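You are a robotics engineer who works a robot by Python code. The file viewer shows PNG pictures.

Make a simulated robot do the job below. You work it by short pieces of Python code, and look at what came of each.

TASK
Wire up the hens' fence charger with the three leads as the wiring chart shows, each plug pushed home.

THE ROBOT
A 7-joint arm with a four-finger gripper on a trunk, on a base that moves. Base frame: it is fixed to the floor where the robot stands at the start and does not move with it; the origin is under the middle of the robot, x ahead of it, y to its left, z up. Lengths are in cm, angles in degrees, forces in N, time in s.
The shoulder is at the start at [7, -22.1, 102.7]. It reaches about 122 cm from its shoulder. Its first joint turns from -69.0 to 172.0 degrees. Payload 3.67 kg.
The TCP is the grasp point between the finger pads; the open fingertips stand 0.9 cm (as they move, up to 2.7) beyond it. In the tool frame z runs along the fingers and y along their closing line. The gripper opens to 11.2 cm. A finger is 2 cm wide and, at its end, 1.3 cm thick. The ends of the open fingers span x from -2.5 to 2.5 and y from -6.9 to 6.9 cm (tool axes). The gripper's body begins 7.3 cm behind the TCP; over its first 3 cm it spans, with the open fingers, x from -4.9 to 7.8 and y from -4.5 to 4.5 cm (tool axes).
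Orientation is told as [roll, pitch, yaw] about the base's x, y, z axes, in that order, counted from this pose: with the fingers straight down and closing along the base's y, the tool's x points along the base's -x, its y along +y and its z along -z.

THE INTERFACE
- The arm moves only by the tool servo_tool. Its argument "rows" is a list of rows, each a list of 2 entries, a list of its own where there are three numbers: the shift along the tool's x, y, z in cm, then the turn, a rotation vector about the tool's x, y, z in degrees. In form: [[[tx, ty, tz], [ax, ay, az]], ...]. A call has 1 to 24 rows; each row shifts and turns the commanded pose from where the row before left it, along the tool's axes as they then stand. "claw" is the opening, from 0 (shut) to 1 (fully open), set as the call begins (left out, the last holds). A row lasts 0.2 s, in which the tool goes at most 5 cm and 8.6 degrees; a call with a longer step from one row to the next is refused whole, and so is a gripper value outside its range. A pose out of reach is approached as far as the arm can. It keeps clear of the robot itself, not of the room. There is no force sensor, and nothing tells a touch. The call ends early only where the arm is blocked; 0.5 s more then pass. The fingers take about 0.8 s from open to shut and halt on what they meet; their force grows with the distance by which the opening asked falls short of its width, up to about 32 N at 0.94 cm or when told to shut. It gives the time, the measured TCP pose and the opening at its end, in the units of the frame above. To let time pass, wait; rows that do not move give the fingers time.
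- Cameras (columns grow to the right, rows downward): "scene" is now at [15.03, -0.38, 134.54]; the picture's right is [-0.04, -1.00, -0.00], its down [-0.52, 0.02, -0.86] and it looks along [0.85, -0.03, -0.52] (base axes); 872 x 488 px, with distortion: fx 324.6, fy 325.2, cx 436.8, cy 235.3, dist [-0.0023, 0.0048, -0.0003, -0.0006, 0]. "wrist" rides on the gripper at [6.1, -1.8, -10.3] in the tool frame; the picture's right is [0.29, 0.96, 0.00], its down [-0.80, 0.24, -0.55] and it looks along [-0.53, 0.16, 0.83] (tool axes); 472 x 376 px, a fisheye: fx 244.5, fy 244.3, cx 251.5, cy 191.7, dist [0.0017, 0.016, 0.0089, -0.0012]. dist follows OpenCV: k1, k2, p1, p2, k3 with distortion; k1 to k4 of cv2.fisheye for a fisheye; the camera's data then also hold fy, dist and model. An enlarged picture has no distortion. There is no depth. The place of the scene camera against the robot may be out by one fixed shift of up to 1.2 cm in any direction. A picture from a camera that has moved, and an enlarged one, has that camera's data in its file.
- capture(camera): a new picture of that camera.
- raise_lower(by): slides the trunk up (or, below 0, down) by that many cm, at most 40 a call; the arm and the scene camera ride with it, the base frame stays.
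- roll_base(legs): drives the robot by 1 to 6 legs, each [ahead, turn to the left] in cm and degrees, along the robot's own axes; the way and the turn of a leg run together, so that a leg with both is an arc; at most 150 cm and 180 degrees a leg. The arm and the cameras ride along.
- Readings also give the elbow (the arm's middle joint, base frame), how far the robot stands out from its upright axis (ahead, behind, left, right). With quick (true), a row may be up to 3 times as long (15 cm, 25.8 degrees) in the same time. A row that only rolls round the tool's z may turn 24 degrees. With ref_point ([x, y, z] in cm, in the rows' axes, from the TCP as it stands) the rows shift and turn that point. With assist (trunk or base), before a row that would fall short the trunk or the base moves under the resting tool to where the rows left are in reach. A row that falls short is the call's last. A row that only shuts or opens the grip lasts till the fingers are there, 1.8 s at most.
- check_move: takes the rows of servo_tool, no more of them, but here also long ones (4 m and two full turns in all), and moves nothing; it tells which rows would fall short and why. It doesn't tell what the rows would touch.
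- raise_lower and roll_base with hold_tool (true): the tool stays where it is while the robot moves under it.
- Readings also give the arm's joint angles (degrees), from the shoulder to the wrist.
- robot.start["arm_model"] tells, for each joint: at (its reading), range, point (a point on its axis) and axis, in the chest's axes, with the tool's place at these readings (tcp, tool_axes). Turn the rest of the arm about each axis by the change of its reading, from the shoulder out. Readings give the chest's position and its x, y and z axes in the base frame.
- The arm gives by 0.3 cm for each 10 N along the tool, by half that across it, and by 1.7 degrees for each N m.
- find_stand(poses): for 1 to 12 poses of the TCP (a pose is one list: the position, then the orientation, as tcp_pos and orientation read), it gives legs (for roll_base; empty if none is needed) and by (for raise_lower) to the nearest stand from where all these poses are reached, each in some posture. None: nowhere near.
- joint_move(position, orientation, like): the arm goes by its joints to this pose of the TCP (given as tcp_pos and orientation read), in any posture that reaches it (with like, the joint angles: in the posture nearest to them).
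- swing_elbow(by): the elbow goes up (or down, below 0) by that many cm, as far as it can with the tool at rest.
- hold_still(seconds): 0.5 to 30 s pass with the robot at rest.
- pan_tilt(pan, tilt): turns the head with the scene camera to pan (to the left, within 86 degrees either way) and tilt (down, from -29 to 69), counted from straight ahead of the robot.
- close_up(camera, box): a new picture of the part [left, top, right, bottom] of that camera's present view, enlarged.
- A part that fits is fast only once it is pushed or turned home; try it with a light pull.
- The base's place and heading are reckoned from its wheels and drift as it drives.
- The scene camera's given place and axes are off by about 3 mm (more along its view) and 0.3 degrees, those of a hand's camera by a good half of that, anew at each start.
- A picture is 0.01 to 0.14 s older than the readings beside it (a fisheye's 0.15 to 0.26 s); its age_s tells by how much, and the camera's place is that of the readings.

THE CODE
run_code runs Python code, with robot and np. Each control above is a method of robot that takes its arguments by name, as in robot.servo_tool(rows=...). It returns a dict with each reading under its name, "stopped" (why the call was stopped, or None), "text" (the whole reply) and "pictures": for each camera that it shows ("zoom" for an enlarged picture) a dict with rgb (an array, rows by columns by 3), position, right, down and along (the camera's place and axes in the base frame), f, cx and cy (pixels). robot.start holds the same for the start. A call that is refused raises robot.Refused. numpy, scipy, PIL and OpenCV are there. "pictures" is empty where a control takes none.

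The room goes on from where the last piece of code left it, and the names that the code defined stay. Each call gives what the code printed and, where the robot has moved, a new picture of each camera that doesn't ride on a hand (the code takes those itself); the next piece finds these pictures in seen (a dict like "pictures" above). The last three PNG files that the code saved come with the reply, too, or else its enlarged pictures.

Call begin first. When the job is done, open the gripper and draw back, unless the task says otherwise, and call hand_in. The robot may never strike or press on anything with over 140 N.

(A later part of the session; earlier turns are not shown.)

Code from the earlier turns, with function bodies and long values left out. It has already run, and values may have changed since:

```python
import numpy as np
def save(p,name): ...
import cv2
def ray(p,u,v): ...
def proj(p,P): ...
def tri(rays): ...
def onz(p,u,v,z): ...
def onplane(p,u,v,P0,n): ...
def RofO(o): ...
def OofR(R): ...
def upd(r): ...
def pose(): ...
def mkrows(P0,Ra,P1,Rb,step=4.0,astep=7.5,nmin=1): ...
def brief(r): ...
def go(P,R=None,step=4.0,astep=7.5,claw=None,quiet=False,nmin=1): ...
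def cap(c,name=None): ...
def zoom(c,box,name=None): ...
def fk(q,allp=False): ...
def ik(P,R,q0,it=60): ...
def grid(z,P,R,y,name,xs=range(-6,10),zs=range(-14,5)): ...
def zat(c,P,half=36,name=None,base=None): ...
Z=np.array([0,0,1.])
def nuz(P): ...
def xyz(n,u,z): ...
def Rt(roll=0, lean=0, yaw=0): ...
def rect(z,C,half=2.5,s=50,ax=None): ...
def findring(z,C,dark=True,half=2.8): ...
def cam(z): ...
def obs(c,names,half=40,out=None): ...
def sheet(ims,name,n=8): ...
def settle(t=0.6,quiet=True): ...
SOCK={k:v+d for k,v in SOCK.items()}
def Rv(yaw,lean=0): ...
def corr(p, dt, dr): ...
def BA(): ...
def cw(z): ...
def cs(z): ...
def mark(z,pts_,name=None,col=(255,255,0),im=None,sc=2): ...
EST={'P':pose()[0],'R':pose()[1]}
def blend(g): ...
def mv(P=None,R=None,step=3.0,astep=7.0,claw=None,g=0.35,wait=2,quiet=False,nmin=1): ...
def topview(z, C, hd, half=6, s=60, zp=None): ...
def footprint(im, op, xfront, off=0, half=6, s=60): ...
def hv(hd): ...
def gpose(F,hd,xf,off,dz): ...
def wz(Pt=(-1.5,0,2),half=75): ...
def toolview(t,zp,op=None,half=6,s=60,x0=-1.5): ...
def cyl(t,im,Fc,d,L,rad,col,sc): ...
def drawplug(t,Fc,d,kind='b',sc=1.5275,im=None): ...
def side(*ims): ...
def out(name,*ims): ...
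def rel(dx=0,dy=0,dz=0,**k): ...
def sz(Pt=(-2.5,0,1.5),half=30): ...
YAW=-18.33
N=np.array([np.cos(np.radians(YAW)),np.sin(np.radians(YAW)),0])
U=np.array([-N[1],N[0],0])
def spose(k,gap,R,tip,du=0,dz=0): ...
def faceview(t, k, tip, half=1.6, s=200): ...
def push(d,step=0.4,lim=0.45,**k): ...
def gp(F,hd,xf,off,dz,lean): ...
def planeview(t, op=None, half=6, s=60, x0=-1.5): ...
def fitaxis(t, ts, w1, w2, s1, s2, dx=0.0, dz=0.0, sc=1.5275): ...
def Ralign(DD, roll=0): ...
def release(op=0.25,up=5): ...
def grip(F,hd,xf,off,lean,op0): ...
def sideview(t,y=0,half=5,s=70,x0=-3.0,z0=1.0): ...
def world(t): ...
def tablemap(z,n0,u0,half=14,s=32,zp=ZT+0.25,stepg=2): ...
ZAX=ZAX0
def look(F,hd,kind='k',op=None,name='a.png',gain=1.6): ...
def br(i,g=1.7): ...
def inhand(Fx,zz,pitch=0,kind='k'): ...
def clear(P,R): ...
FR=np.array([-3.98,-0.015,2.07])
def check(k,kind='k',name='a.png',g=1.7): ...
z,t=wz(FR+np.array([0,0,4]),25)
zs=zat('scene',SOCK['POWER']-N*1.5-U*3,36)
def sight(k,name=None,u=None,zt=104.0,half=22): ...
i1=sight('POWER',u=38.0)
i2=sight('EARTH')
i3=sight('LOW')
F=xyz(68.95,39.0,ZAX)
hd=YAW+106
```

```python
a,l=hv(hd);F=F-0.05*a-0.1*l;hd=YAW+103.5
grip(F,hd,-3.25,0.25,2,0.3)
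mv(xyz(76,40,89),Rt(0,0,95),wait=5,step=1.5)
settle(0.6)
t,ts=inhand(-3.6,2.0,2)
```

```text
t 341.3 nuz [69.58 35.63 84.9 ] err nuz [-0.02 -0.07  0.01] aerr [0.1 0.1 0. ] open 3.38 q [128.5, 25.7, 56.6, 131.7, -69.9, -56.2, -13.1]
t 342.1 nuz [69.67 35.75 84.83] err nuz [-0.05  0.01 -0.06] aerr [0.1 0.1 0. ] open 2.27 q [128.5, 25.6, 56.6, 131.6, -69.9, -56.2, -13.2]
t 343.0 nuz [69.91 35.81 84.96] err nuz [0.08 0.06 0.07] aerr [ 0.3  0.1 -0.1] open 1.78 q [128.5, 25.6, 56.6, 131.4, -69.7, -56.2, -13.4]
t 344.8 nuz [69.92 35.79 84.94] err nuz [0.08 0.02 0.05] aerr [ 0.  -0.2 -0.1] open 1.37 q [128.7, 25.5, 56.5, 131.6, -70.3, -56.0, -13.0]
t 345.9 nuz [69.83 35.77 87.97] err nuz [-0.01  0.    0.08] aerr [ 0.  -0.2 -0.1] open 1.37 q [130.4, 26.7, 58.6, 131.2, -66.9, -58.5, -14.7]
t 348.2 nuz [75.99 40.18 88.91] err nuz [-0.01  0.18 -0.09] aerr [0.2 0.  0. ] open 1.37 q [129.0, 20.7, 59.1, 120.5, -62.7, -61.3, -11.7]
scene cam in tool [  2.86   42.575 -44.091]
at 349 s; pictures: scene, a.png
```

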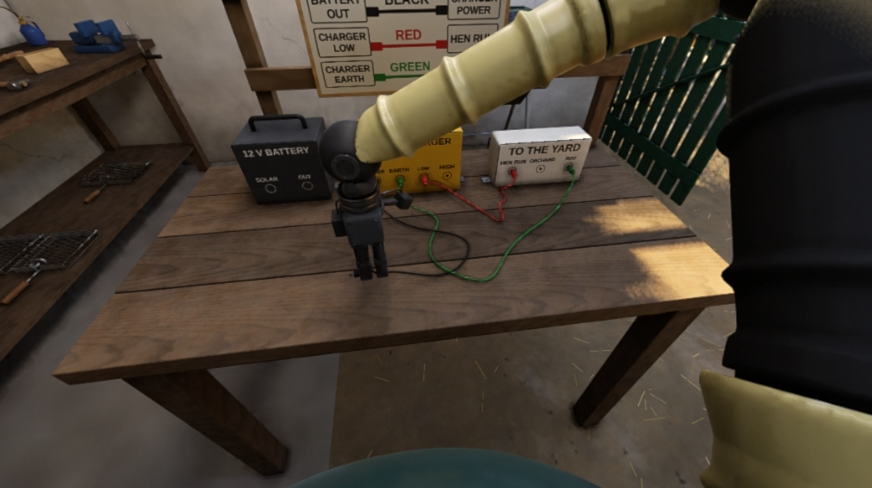

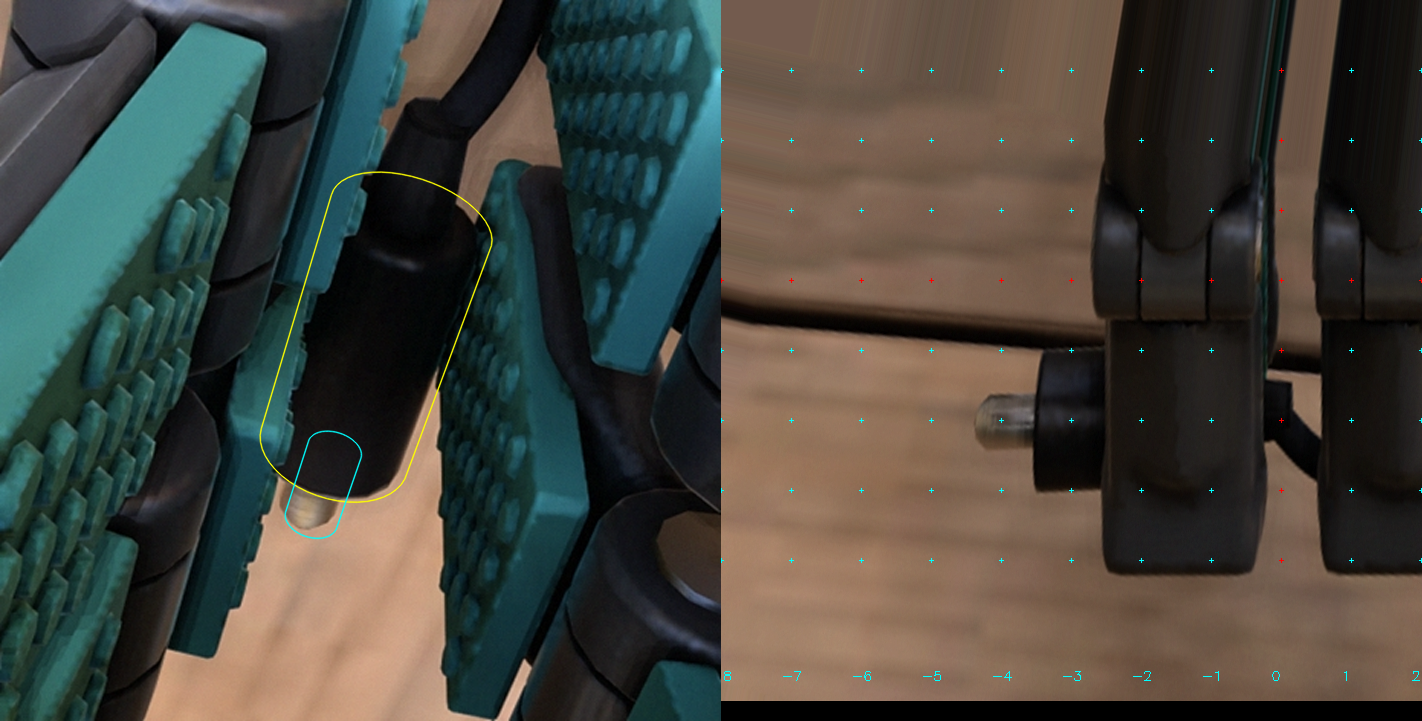

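```python
X0,X1,DD=fitaxis(t,ts,(436,125),(308,512),(-0.1,1.865),(-4.37,2.015),-0.14,0.0)
TIP=X1.copy();FR=TIP-DD*0.86;print(FR)
out('a.png',drawplug(t,FR,DD,'k',sc=2.0))
RI=Ralign(DD,46);print(OofR(RI),nuz(RI[:,2]))
clear(spose('OUT',-0.88,RI,TIP),RI)
WP=[(xyz(85,46,90),Rt(0,0,50)),(xyz(93,53,89.5),Ralign(DD,10)),(spose('OUT',4,RI,TIP),RI),(spose('OUT',-0.88,RI,TIP),RI)]
rows=[];Pa,Ra=EST['P'],EST['R']
for Pb,Rb in WP: rows+=mkrows(Pa,Ra,Pb,Rb,100,180);Pa,Ra=Pb,Rb
print(robot.check_move(rows=rows)['text'])
```

```text
front [-0.243 -0.046  1.915] tip [-4.517 -0.041  2.059] pitch 1.9303199570985083 yaw 0.07585090132540905 len 4.276098396258091
[-3.658 -0.042  2.03 ]
[ 46.016  -1.286 -19.771] [ 0.034  0.719 -0.694]
[-4.9, -1.6, -8.8] [108.    48.06  93.51]
[-4.9, -1.6, -12.6] [107.88  45.32  96.15]
[-4.9, 1.6, -8.8] [108.01  50.28  95.81]
[-4.9, 1.6, -12.6] [107.88  47.55  98.45]
[-2.95, -4.5, -7.3] [106.1   47.17  90.34]
[-2.95, -4.5, -14] [105.88  42.35  94.99]
[-2.95, 4.5, -7.3] [106.11  53.42  96.81]
[-2.95, 4.5, -14] [105.89  48.6  101.46]
[-3.3, 0, -15] [106.2   44.75  98.93]
[-3.3, 0, -18] [106.1   42.59 101.01]
[-4.6, 0, -22] [107.26  39.69 103.82]
every row is in reach
at 349 s; pictures: scene, a.png
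```

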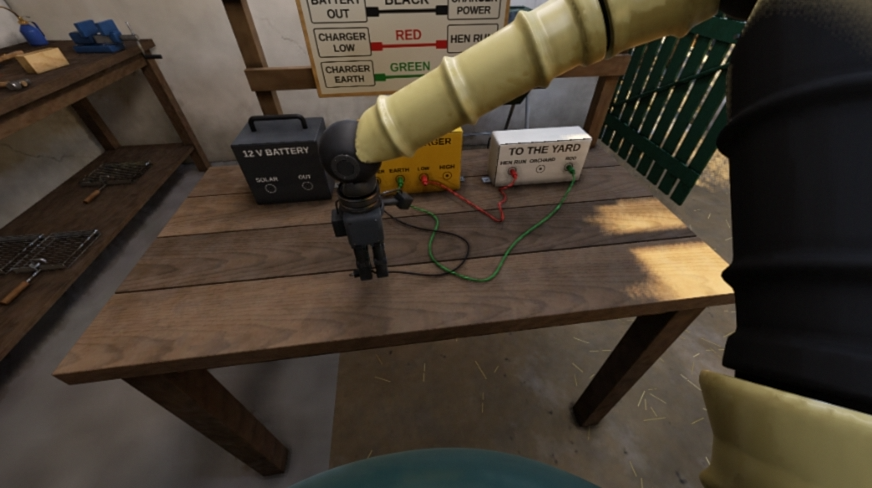

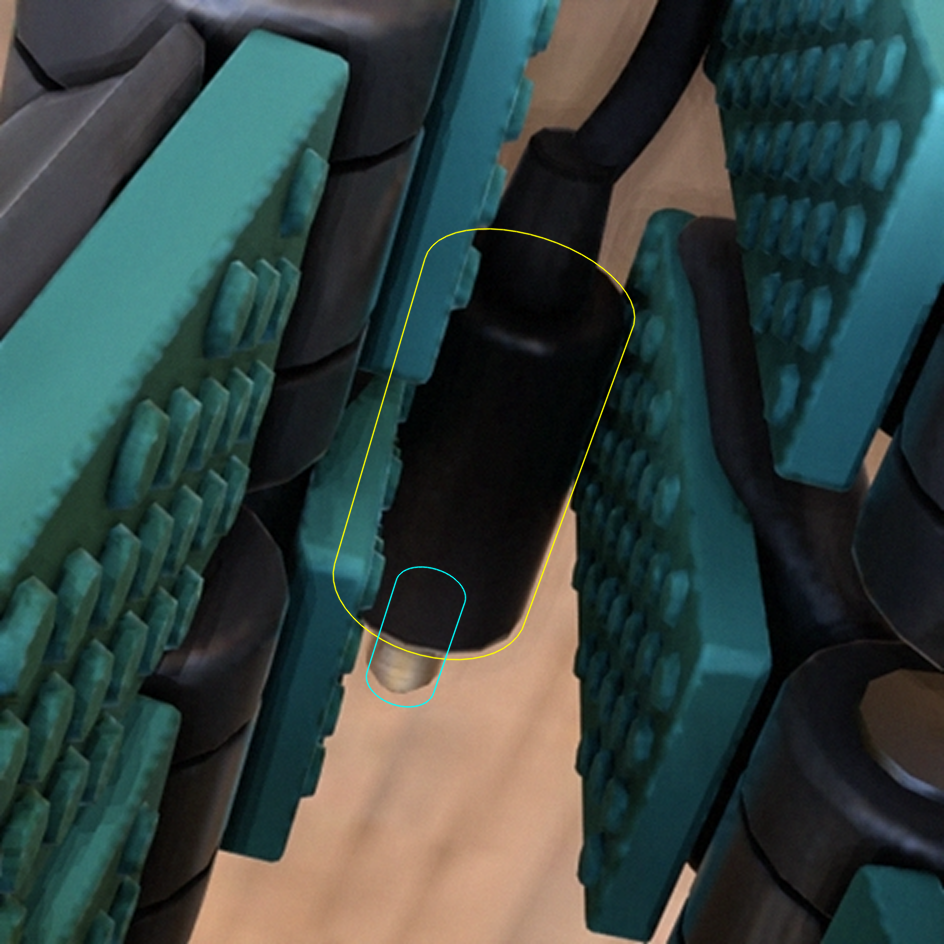

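```python
mv(*WP[0],step=1.5,wait=0)
mv(*WP[1],step=1.5,wait=2)
zs=zoom('scene',[290,150,560,300],'b.png')
```

```text
t 350.9 nuz [85.1  45.9  89.99] err nuz [ 0.1  -0.1  -0.01] aerr [-0.3 -0.2 -0.2] open 1.37 q [130.3, 10.5, 53.9, 104.9, -53.0, -59.8, 21.7]
t 353.2 nuz [93.   52.89 89.46] err nuz [ 0.   -0.11 -0.04] aerr [-0.1 -0.  -0.2] open 1.37 q [129.1, 3.2, 48.6, 92.5, -41.1, -49.5, 59.8]
at 353 s; pictures: scene, b.png
```

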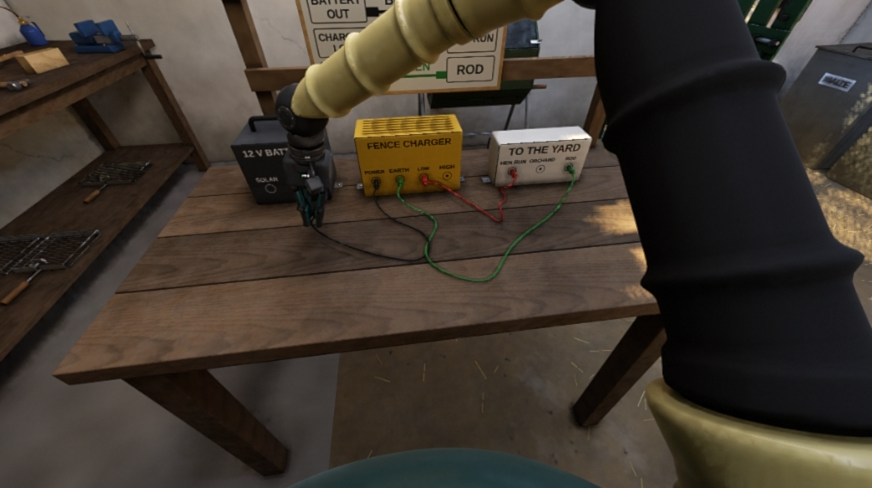

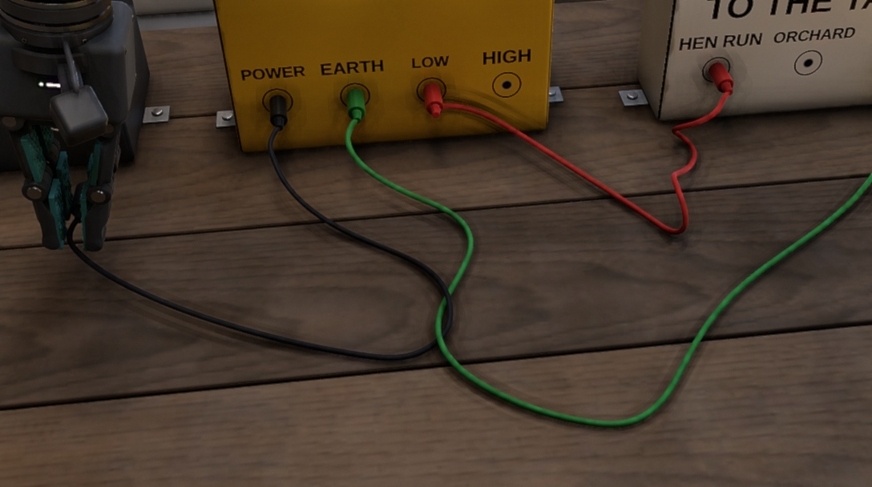

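```python
mv(spose('OUT',4,RI,TIP),RI,step=1.2,astep=5)
mv(spose('OUT',1.5,RI,TIP),RI,step=1.0,wait=4)
settle(1.0)
mv(spose('OUT',0.7,RI,TIP),RI,step=0.5,wait=4)
settle(1.0)
t=check('OUT',g=2.5)
zs=zoom('scene',[250,130,520,290],'b.png')
```

```text
t 355.6 nuz [98.52 55.53 88.4 ] err nuz [-0.01 -0.09 -0.04] aerr [-0.1 -0.   0.2] open 1.37 q [110.8, 18.5, 62.5, 91.5, -37.3, -30.6, 43.8]
t 357.0 nuz [100.99  55.55  88.43] err nuz [-0.03 -0.07 -0.01] aerr [-0.1 -0.   0.2] open 1.37 q [108.6, 18.1, 64.5, 87.4, -38.0, -33.5, 42.6]
t 359.4 nuz [101.88  55.67  88.34] err nuz [ 0.06  0.05 -0.1 ] aerr [-0.1 -0.   0.2] open 1.37 q [108.0, 17.7, 64.7, 86.0, -37.6, -34.3, 41.8]
gap 0.68 reckoned tip-socket (u,z) [ 0.02 -0.04]
at 360 s; pictures: scene, a.png, b.png
```

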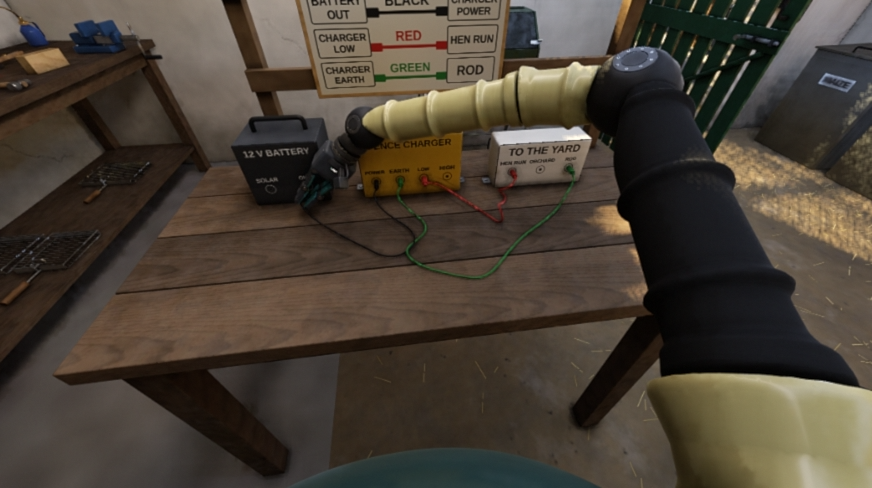

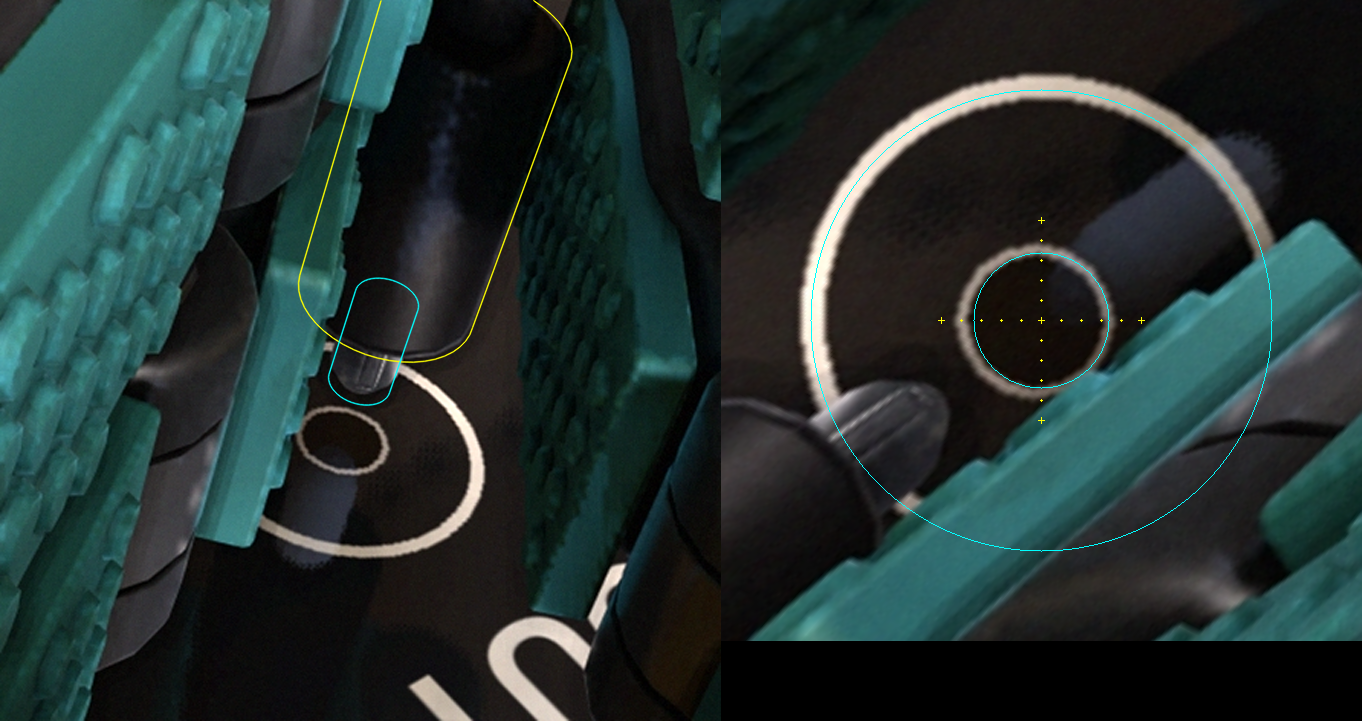

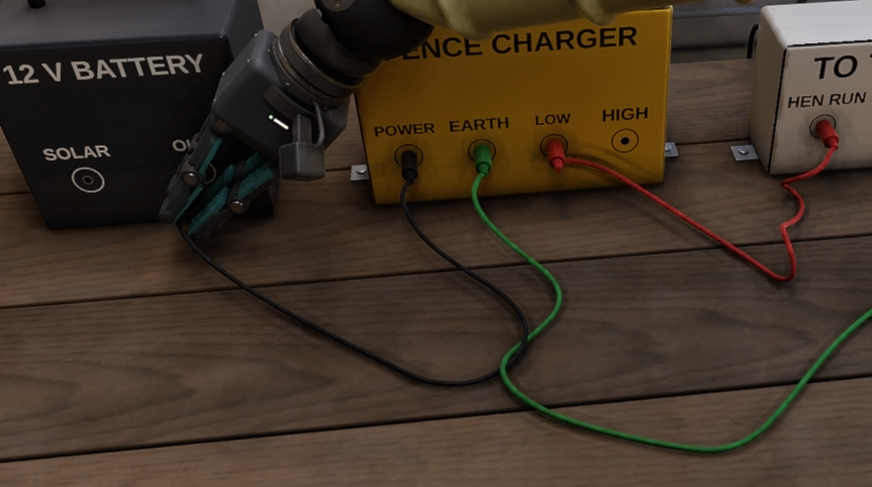

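```python
mv(EST['P']+U*0.02+Z*0.02+N*0.4,g=0,wait=4);settle(0.8)
t=check('OUT',g=2.5,name='c.png')
ok=push(0.6,0.2,lim=0.4)
t=check('OUT',g=2.5,name='b.png')
if ok: push(1.4,0.2,lim=0.6)
t=check('OUT',g=2.5)
```

```text
t 361.4 nuz [102.16  55.63  88.52] err nuz [-0.09 -0.02  0.09] aerr [-0.2 -0.   0.1] open 1.37 q [107.9, 17.6, 64.9, 85.4, -37.5, -34.6, 41.5]
gap 0.28 reckoned tip-socket (u,z) [ 0.04 -0.02]
t 363.0 nuz [102.31  55.85  88.51] err nuz [-0.14  0.19  0.08] aerr [-0.3 -0.  -0.1] open 1.37 q [107.8, 17.4, 64.9, 85.0, -37.4, -34.8, 41.4]
t 364.3 nuz [102.52  55.58  88.43] err nuz [-0.12 -0.07  0.  ] aerr [-0.3  0.2  0.1] open 1.37 q [107.7, 17.4, 65.0, 84.7, -37.2, -35.1, 41.1]
t 365.0 nuz [102.6   55.47  88.55] err nuz [-0.24 -0.18  0.12] aerr [-0.3  0.2  0. ] open 1.37 q [107.7, 17.4, 65.0, 84.5, -37.1, -35.2, 41.1]
gap -0.32 reckoned tip-socket (u,z) [ 0.04 -0.02]
t 365.7 nuz [102.72  55.59  88.54] err nuz [-0.32 -0.07  0.11] aerr [ 0.   0.4 -0.3] open 1.37 q [107.5, 17.4, 65.1, 84.4, -36.9, -35.1, 41.0]
t 366.4 nuz [102.71  55.67  88.34] err nuz [-0.53  0.01 -0.09] aerr [ 0.   0.5 -0.2] open 1.37 q [107.4, 17.4, 65.2, 84.1, -36.8, -35.4, 40.8]
t 367.1 nuz [103.14  55.51  88.45] err nuz [-0.3  -0.14  0.02] aerr [ 0.1  0.3 -0.2] open 1.37 q [107.2, 17.3, 65.4, 83.7, -36.7, -35.5, 40.4]
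t 367.8 nuz [103.32  55.58  88.55] err nuz [-0.32 -0.07  0.12] aerr [0.  0.4 0. ] open 1.37 q [107.1, 17.2, 65.4, 83.4, -36.6, -35.9, 40.3]
t 368.5 nuz [103.33  55.59  88.57] err nuz [-0.51 -0.07  0.14] aerr [-0.2  0.7  0. ] open 1.37 q [107.0, 17.1, 65.5, 83.1, -36.4, -36.4, 40.3]
t 369.2 nuz [103.36  55.59  88.56] err nuz [-0.68 -0.07  0.13] aerr [-0.2  0.9  0.3] open 1.37 q [106.8, 17.1, 65.7, 82.8, -36.2, -36.8, 39.9]
lag -0.6823652530941052
gap -1.52 reckoned tip-socket (u,z) [ 0.04 -0.02]
at 369 s; pictures: scene, c.png, b.png, a.png
```

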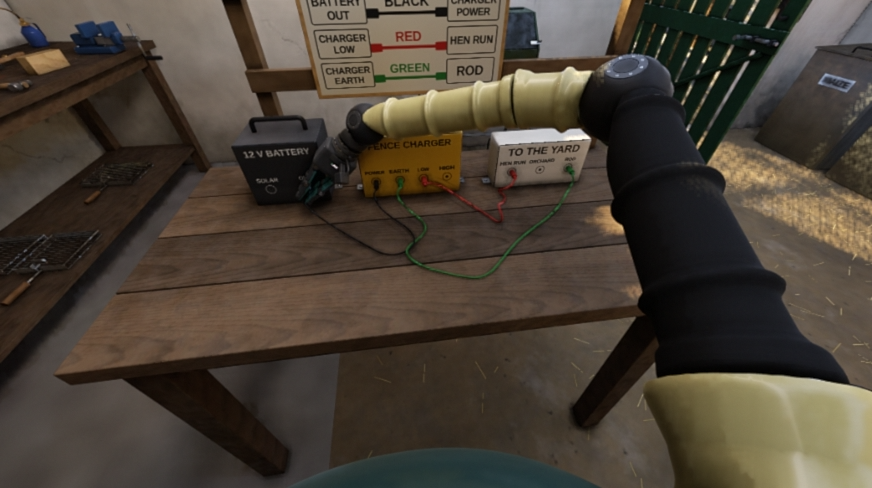

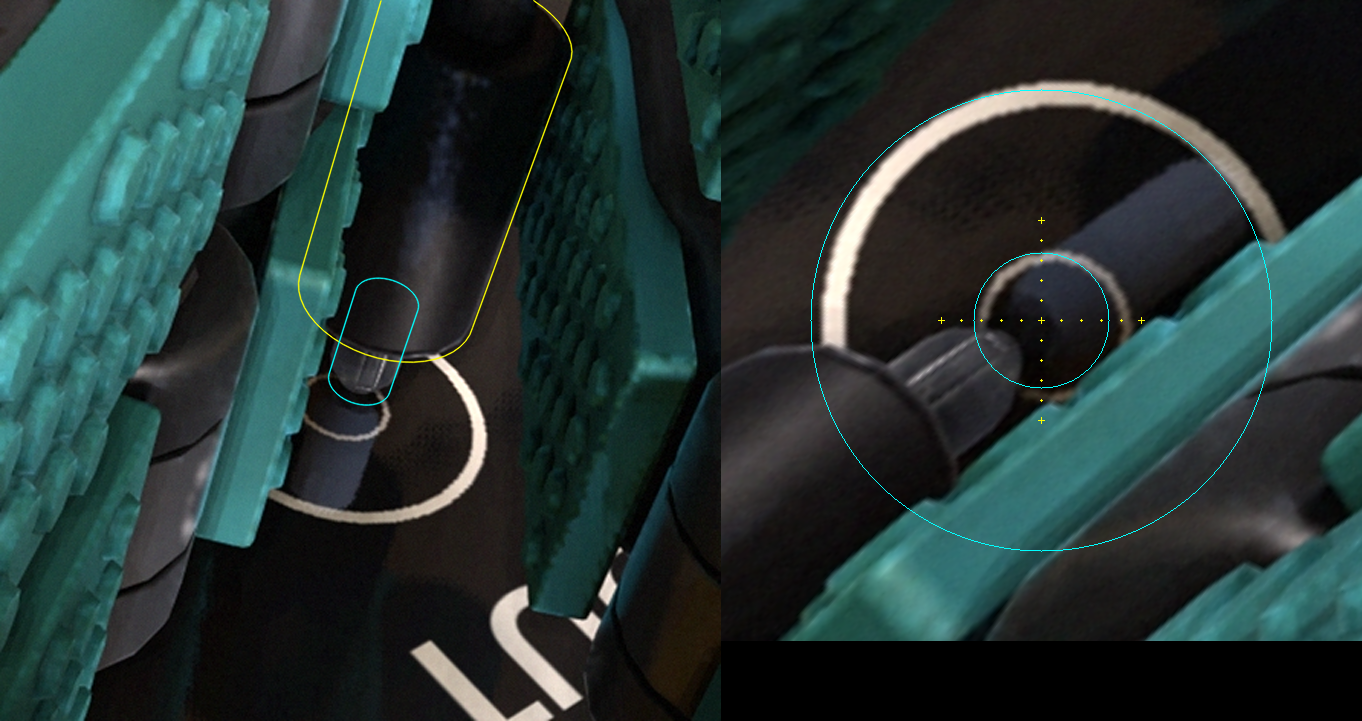

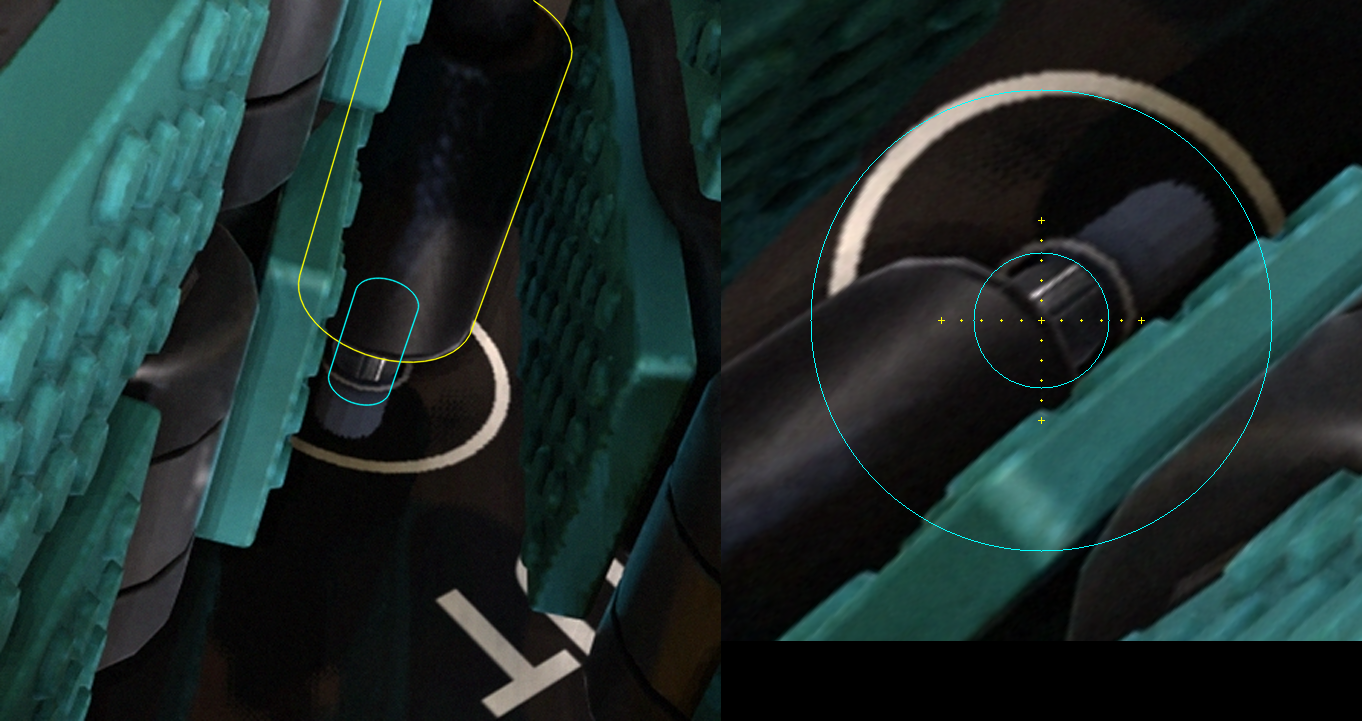

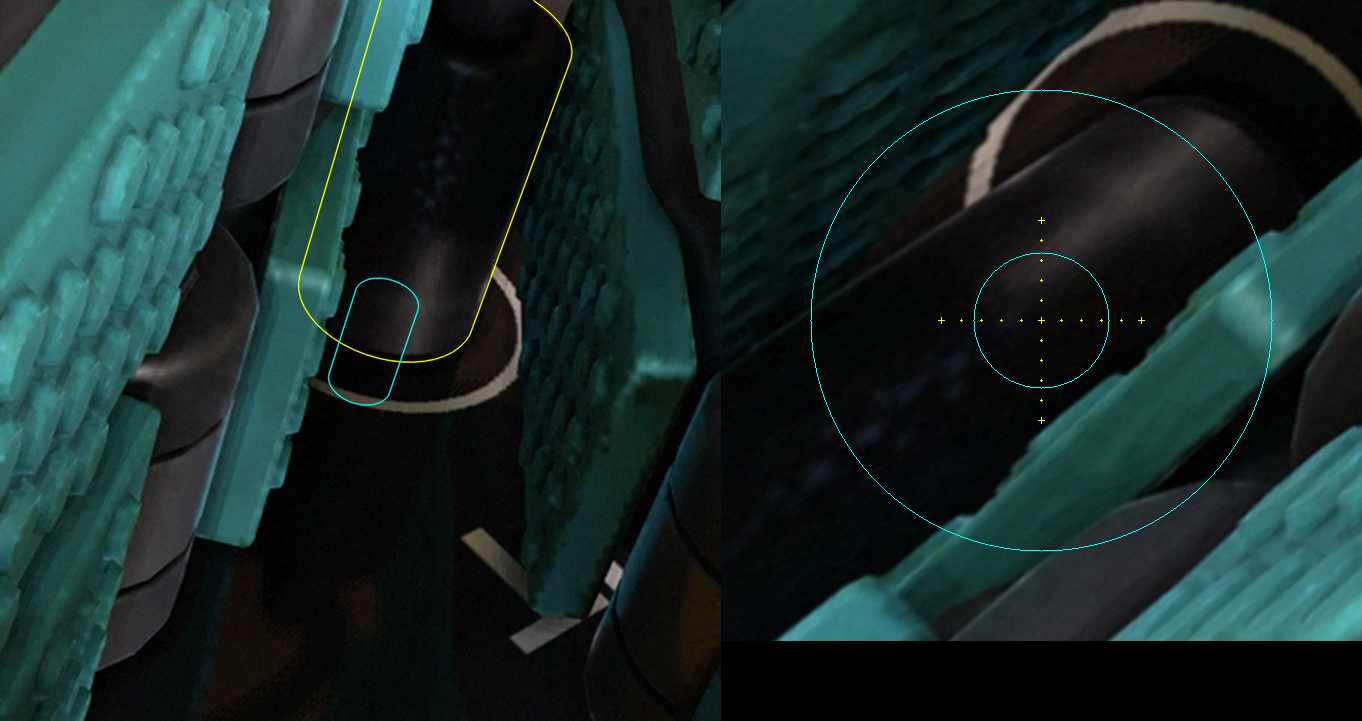

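```python
mv(EST['P']-N*0.62,g=0,wait=3)
mv(EST['P']-N*0.2,g=0,wait=3)
z,t=wz(FR,30);i1=br(cv2.resize(t['rgb'],(700,700)),2.5)
mv(EST['P']+N*0.35,g=0,wait=3)
mv(EST['P']-N*0.2,g=0,wait=2)
mv(claw=0.24,wait=5,g=0.3)
mv(EST['P']-N*1.5-EST['R'][:,2]*1.0,step=0.5,wait=2)
mv(EST['P']-N*0.5-EST['R'][:,2]*3.0,step=1.0,wait=4)
z,t=wz(EST['R'].T@(SOCK['OUT']-N*0.8-EST['P']),30);i2=br(cv2.resize(t['rgb'],(700,700)),2.5)
out('a.png',i1,i2)
```

```text
t 370.1 nuz [103.33  55.6   88.51] err nuz [-0.1  -0.06  0.08] aerr [ 0.1  0.4 -0.1] open 1.37 q [107.1, 17.3, 65.3, 83.5, -36.4, -35.7, 40.1]
t 371.0 nuz [103.31  55.62  88.5 ] err nuz [ 0.08 -0.03  0.07] aerr [ 0.1  0.3 -0.4] open 1.37 q [107.4, 17.2, 65.0, 83.8, -36.6, -35.1, 40.5]
t 371.9 nuz [103.33  55.6   88.52] err nuz [-0.25 -0.06  0.09] aerr [0.  0.5 0. ] open 1.37 q [107.2, 17.2, 65.3, 83.3, -36.3, -35.9, 40.0]
t 372.6 nuz [103.33  55.61  88.51] err nuz [-0.05 -0.05  0.08] aerr [ 0.1  0.4 -0.1] open 1.37 q [107.2, 17.2, 65.2, 83.5, -36.3, -35.6, 40.0]
t 374.2 nuz [103.33  55.67  88.36] err nuz [-0.05  0.02 -0.07] aerr [ 0.1  0.4 -0.1] open 2.68 q [107.1, 17.1, 65.2, 83.3, -36.2, -35.6, 39.9]
t 375.6 nuz [101.74  54.9   89.13] err nuz [-0.09 -0.04  0.03] aerr [ 0.1  0.3 -0.1] open 2.68 q [108.7, 18.4, 64.4, 86.5, -36.2, -34.3, 41.0]
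t 377.3 nuz [101.24  52.93  91.19] err nuz [ 0.04  0.16 -0.  ] aerr [ 0.1  0.2 -0. ] open 2.68 q [110.5, 20.8, 64.6, 88.4, -36.0, -35.6, 41.2]
at 377 s; pictures: scene, a.png
```

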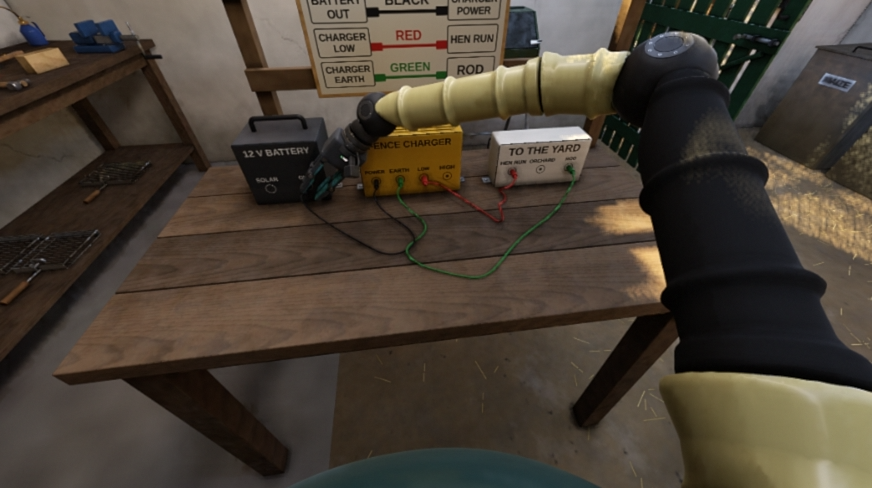

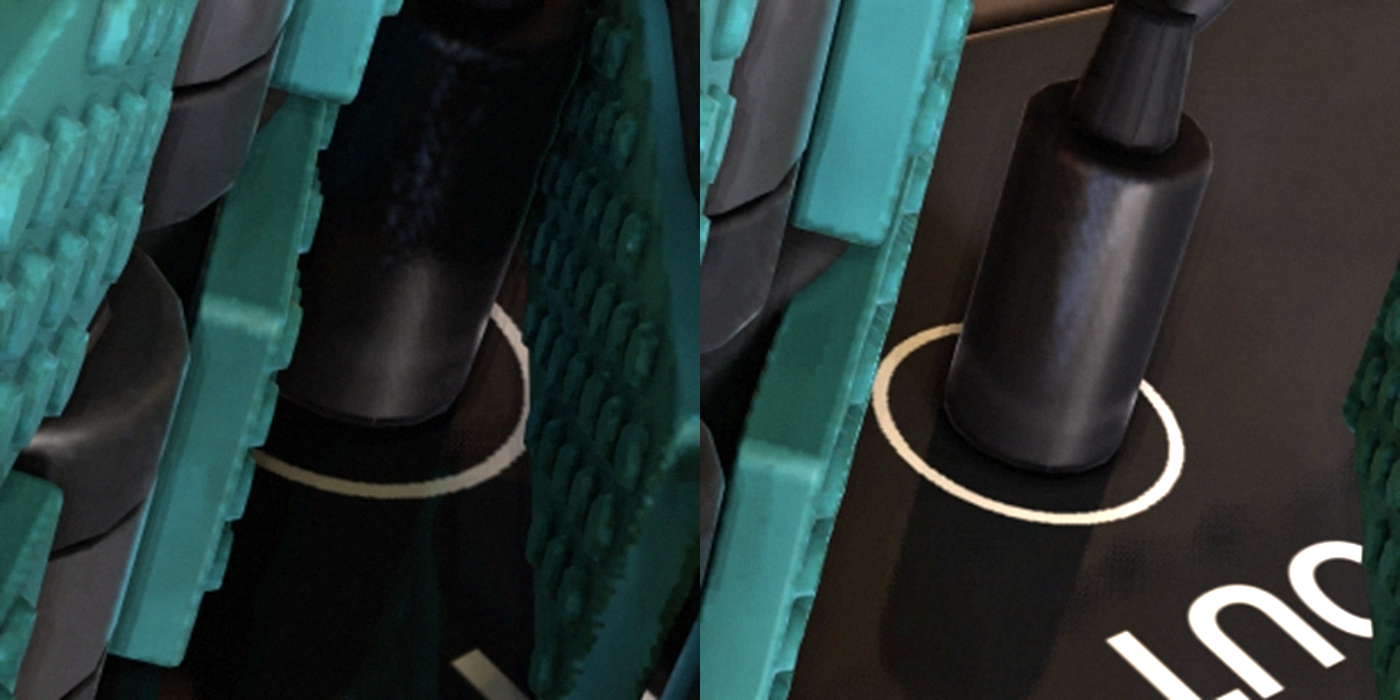

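```python
mv(EST['P']-N*6+Z*4,step=2,wait=0,quiet=True)
mv(xyz(95,49,106),Rt(),wait=0,quiet=True)
i1=sight('OUT',u=50.5,zt=106.5,half=20);i2=sight('POWER',half=20)
out('a.png',br(i1,1.6),i2)
```

```text
OUT camera [106.738  48.783 116.822]
POWER camera [106.738  48.783 116.822]
at 383 s; pictures: scene, a.png
```

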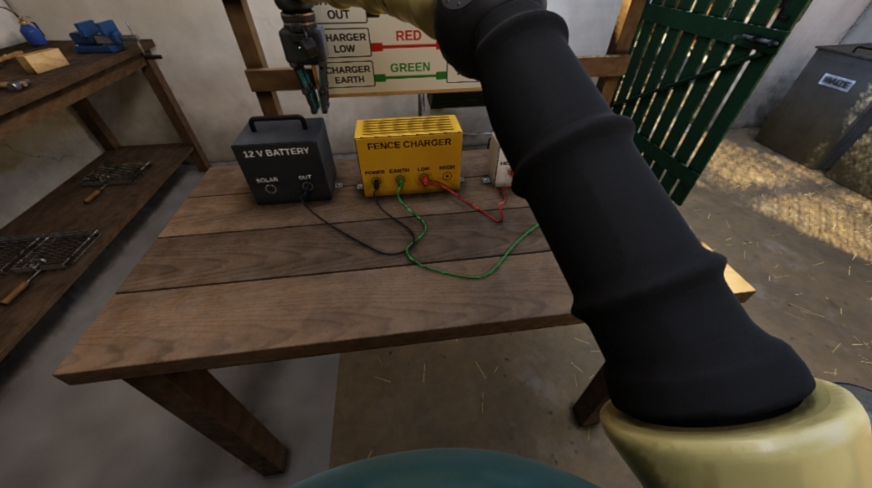

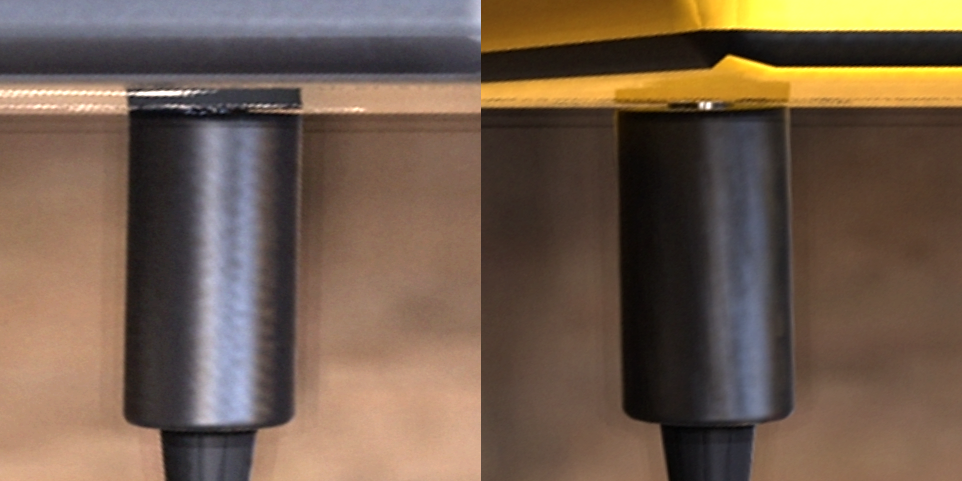

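```python
mv(xyz(97,42,106),Rt(),wait=0,quiet=True,claw=0.25)
RL=Rt(0,15);FR=np.array([-3.5,-0.04,1.7]);DD=RL.T@N;TIP=FR+DD*0.86
PG=SOCK['POWER']-N*0.05-RL@FR
mv(PG-RL[:,2]*7-N*1.0,RL,quiet=True)
mv(PG-RL[:,2]*2.5,RL,step=1.5,wait=4);settle(0.6)
z,t=wz(FR+np.array([0.8,0,2.5]),50);t['rgb']=br(t['rgb'],1.8)
i1=drawplug(t,FR+np.array([0,0,2.5]),DD,'k')
out('a.png',i1)
```

```text
t 388.6 nuz [102.58  39.78  90.12] err nuz [ 0.   -0.03 -0.13] aerr [ 0.2  0.2 -0.1] open 2.76 q [131.3, 7.8, 40.8, 92.1, -56.5, -49.2, 60.3]
at 389 s; pictures: scene, a.png
```

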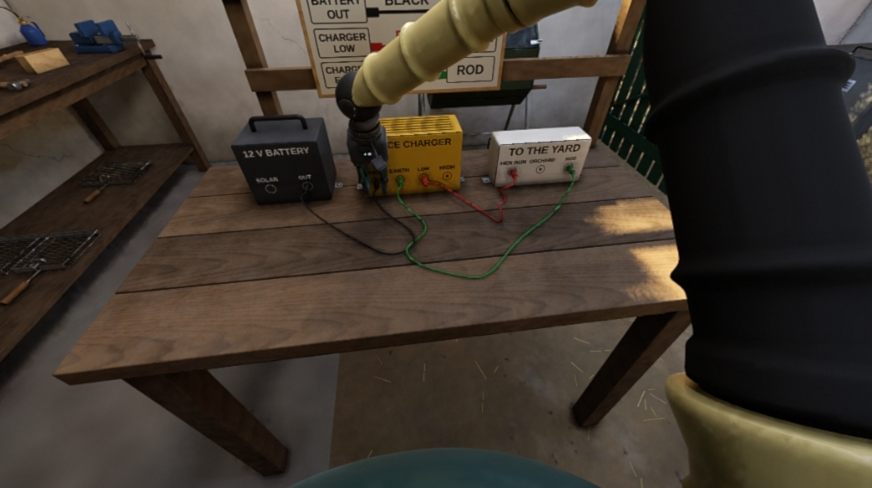

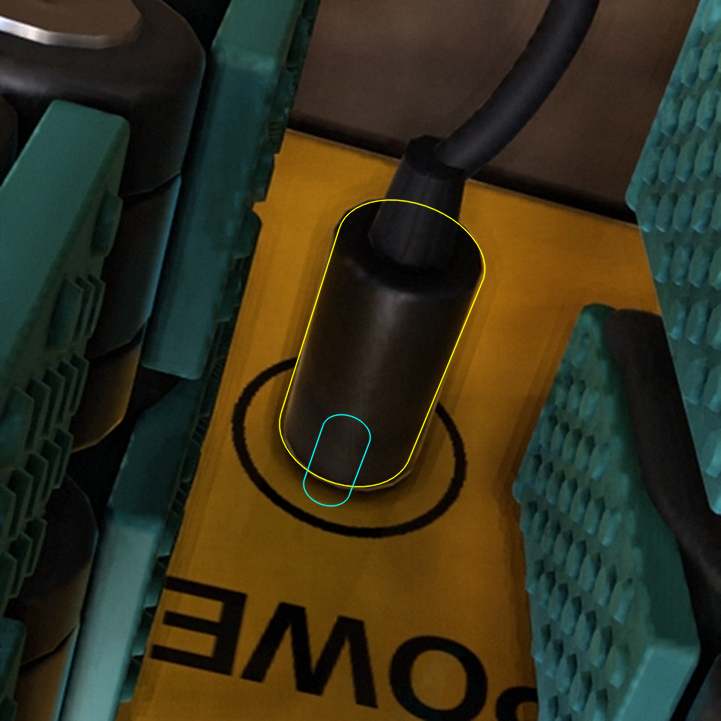

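```python
mv(EST['P']+RL[:,2]*2.5,step=0.9,wait=4,g=0.1)
z,t=wz(FR,28);i1=br(cv2.resize(t['rgb'],(520,520)),2.4)
mv(claw=0.0,wait=6,g=0)
z,t=wz(FR,28);i2=br(cv2.resize(t['rgb'],(520,520)),2.4)
push(1.0,0.2,lim=0.85)
mv(EST['P']+Z*0.08,g=0,wait=3)
z,t=wz(FR,28);i3=br(cv2.resize(t['rgb'],(520,520)),2.4)
out('a.png',i1,i2,i3)
```

```text
t 390.7 nuz [103.17  39.83  87.76] err nuz [-0.05  0.03 -0.03] aerr [ 0.1  0.1 -0.1] open 2.76 q [129.5, 7.1, 40.0, 91.4, -57.4, -47.8, 60.7]
t 392.5 nuz [103.19  39.81  87.73] err nuz [-0.02  0.01 -0.06] aerr [ 0.2 -0.4 -0. ] open 1.39 q [129.7, 7.0, 39.8, 91.7, -57.8, -47.3, 61.1]
t 393.2 nuz [103.2   39.8   87.76] err nuz [-0.22  0.   -0.03] aerr [0.1 0.  0.1] open 1.39 q [129.5, 7.1, 39.9, 91.3, -57.4, -47.7, 60.5]
t 393.9 nuz [103.21  39.81  87.77] err nuz [-0.41  0.01 -0.02] aerr [0.1 0.1 0.1] open 1.39 q [129.5, 7.1, 40.0, 91.3, -57.3, -47.8, 60.4]
t 394.6 nuz [103.2   39.86  87.84] err nuz [-0.61  0.06  0.05] aerr [0.1 0.2 0.1] open 1.39 q [129.4, 7.1, 40.0, 91.0, -57.1, -48.0, 60.2]
t 395.3 nuz [103.22  39.87  87.86] err nuz [-0.8   0.07  0.07] aerr [ 0.1  0.4 -0.1] open 1.39 q [129.2, 7.0, 40.1, 90.7, -56.8, -48.4, 60.0]
t 396.0 nuz [103.22  39.9   87.87] err nuz [-0.99  0.1   0.08] aerr [-0.1  0.7 -0.2] open 1.39 q [129.1, 6.9, 40.1, 90.5, -56.6, -48.6, 60.0]
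lag -0.9936139785790777
t 396.9 nuz [103.22  39.89  87.88] err nuz [-0.99  0.09  0.01] aerr [-0.1  0.9 -0.1] open 1.39 q [129.1, 7.0, 40.2, 90.5, -56.5, -48.7, 59.7]
at 397 s; pictures: scene, a.png
```

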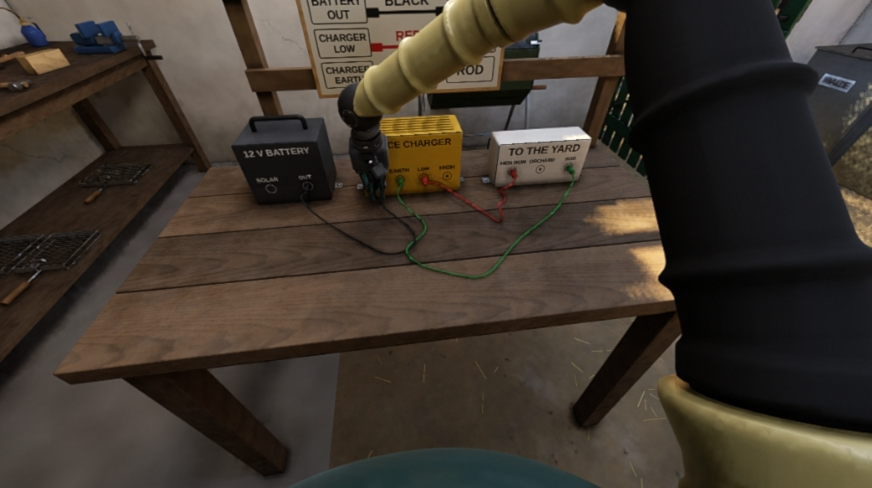

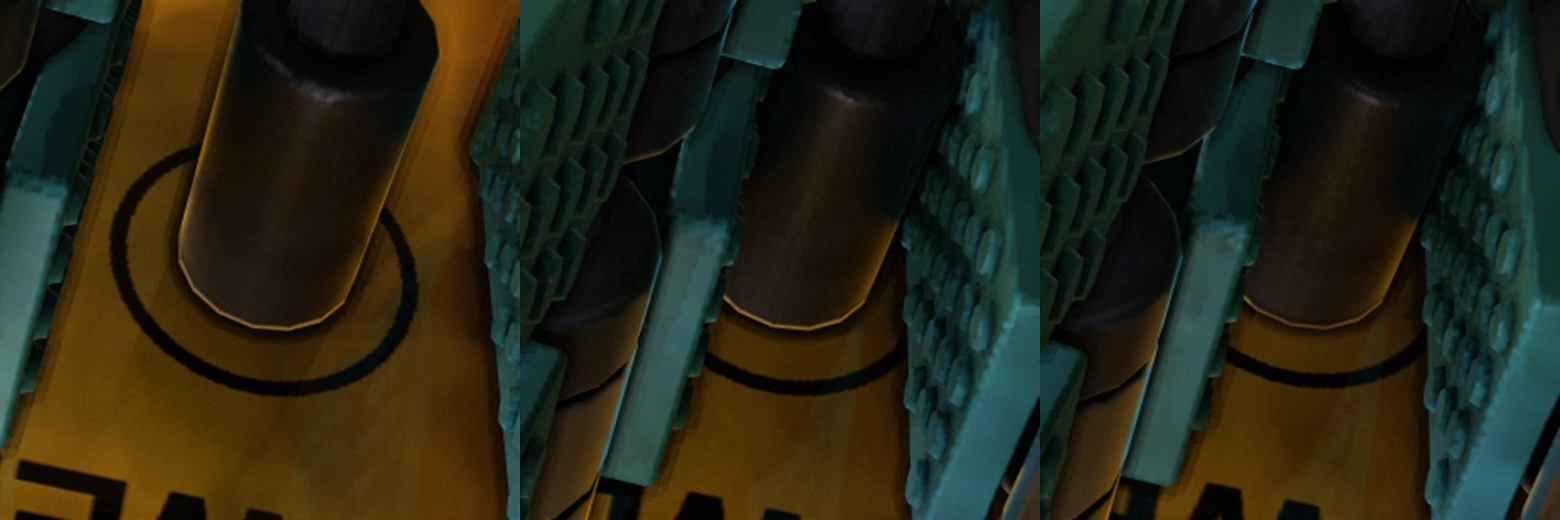

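```python
mv(EST['P']-N*0.5,g=0,wait=2)
mv(EST['P']-N*0.4,g=0,wait=3)
z,t=wz(FR,28);i1=br(cv2.resize(t['rgb'],(520,520)),2.4)
mv(claw=0.25,wait=5,g=0.3)
z,t=wz(FR,28);i2=br(cv2.resize(t['rgb'],(520,520)),2.4)
rel(dz=-5,step=1.25,wait=2)
mv(xyz(97,38,106),Rt(),wait=0,quiet=True)
i3=sight('POWER',u=38.0)
out('a.png',i1,i2,i3)
```

```text
t 397.6 nuz [103.22  39.87  87.85] err nuz [-0.5   0.07 -0.02] aerr [ 0.2  0.4 -0.1] open 1.39 q [129.4, 7.0, 40.0, 91.0, -56.8, -48.0, 60.0]
t 399.0 nuz [103.2   39.86  87.83] err nuz [-0.11  0.06 -0.04] aerr [0.2 0.1 0.3] open 1.39 q [129.7, 7.0, 39.8, 91.3, -57.0, -47.6, 60.2]
t 401.6 nuz [103.11  39.88  87.97] err nuz [-0.2   0.08  0.1 ] aerr [ 0.1 -0.3  0.2] open 2.85 q [129.6, 7.2, 40.1, 91.6, -58.1, -47.6, 61.0]
t 402.9 nuz [101.96  39.84  92.92] err nuz [-0.    0.02  0.19] aerr [ 0.1 -0.2  0.2] open 2.85 q [133.2, 8.6, 41.9, 92.7, -55.9, -50.8, 59.8]
POWER camera [106.778  36.317 114.273]
at 407 s; pictures: scene, a.png
```

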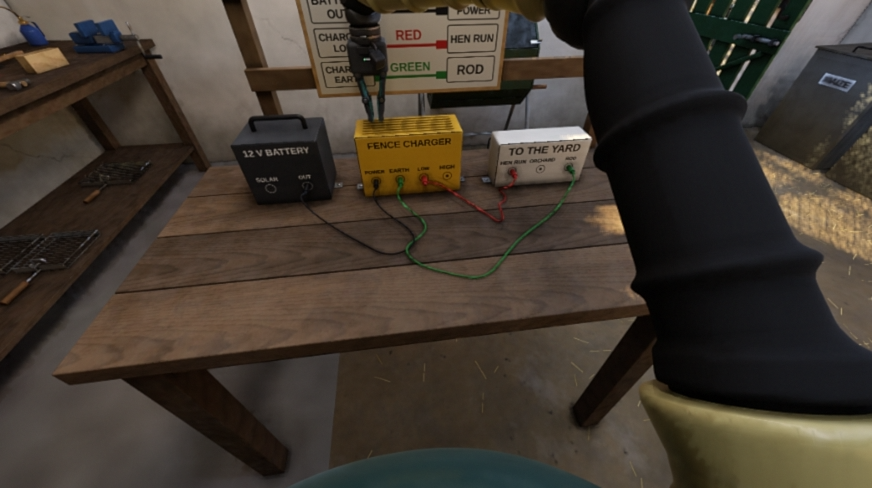

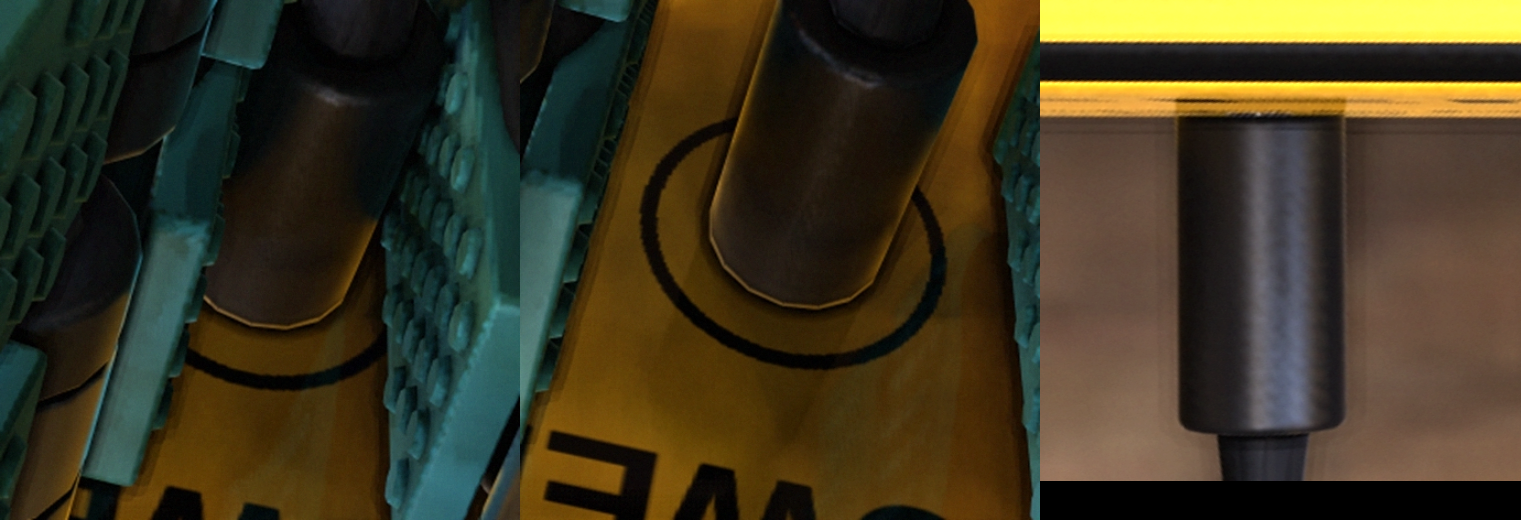

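```python
iE=sight('EARTH');iL=sight('LOW')
mv(EST['P']+Z*4,wait=0,quiet=True)
iO=sight('OUT',u=58,zt=107.5,half=20)
mv(xyz(112.3,20,107.5),Rt(),wait=0,quiet=True)
iH=sight('HEN',u=-3,zt=101.5);iR=sight('ROD')
out('a.png',br(iO,1.6),iE,iL);out('b.png',br(iH,0.7),br(iR,0.7))
```

```text
EARTH camera [106.778  36.317 114.273]
Traceback (most recent call last):
  File "code75", line 2, in <module>
    iE=sight('EARTH');iL=sight('LOW')
                         ~~~~~^^^^^^^
  File "code63", line 8, in sight
    z,t=wz(Pt,half);w=world(t)
        ~~^^^^^^^^^
  File "code22", line 8, in wz
    z=zoom('wrist',[u-half,v-half,u+half,v+half])
  File "code5", line 37, in zoom
    p=robot.close_up(camera=c,box=[float(b) for b in box])['pictures']['zoom']
      ~~~~~~~~~~~~~~^^^^^^^^^^^^^^^^^^^^^^^^^^^^^^^^^^^^^^
Refused: -0.3557202923116165 is not a number from 0 to 376
at 407 s; pictures: 577_zoom.png
```

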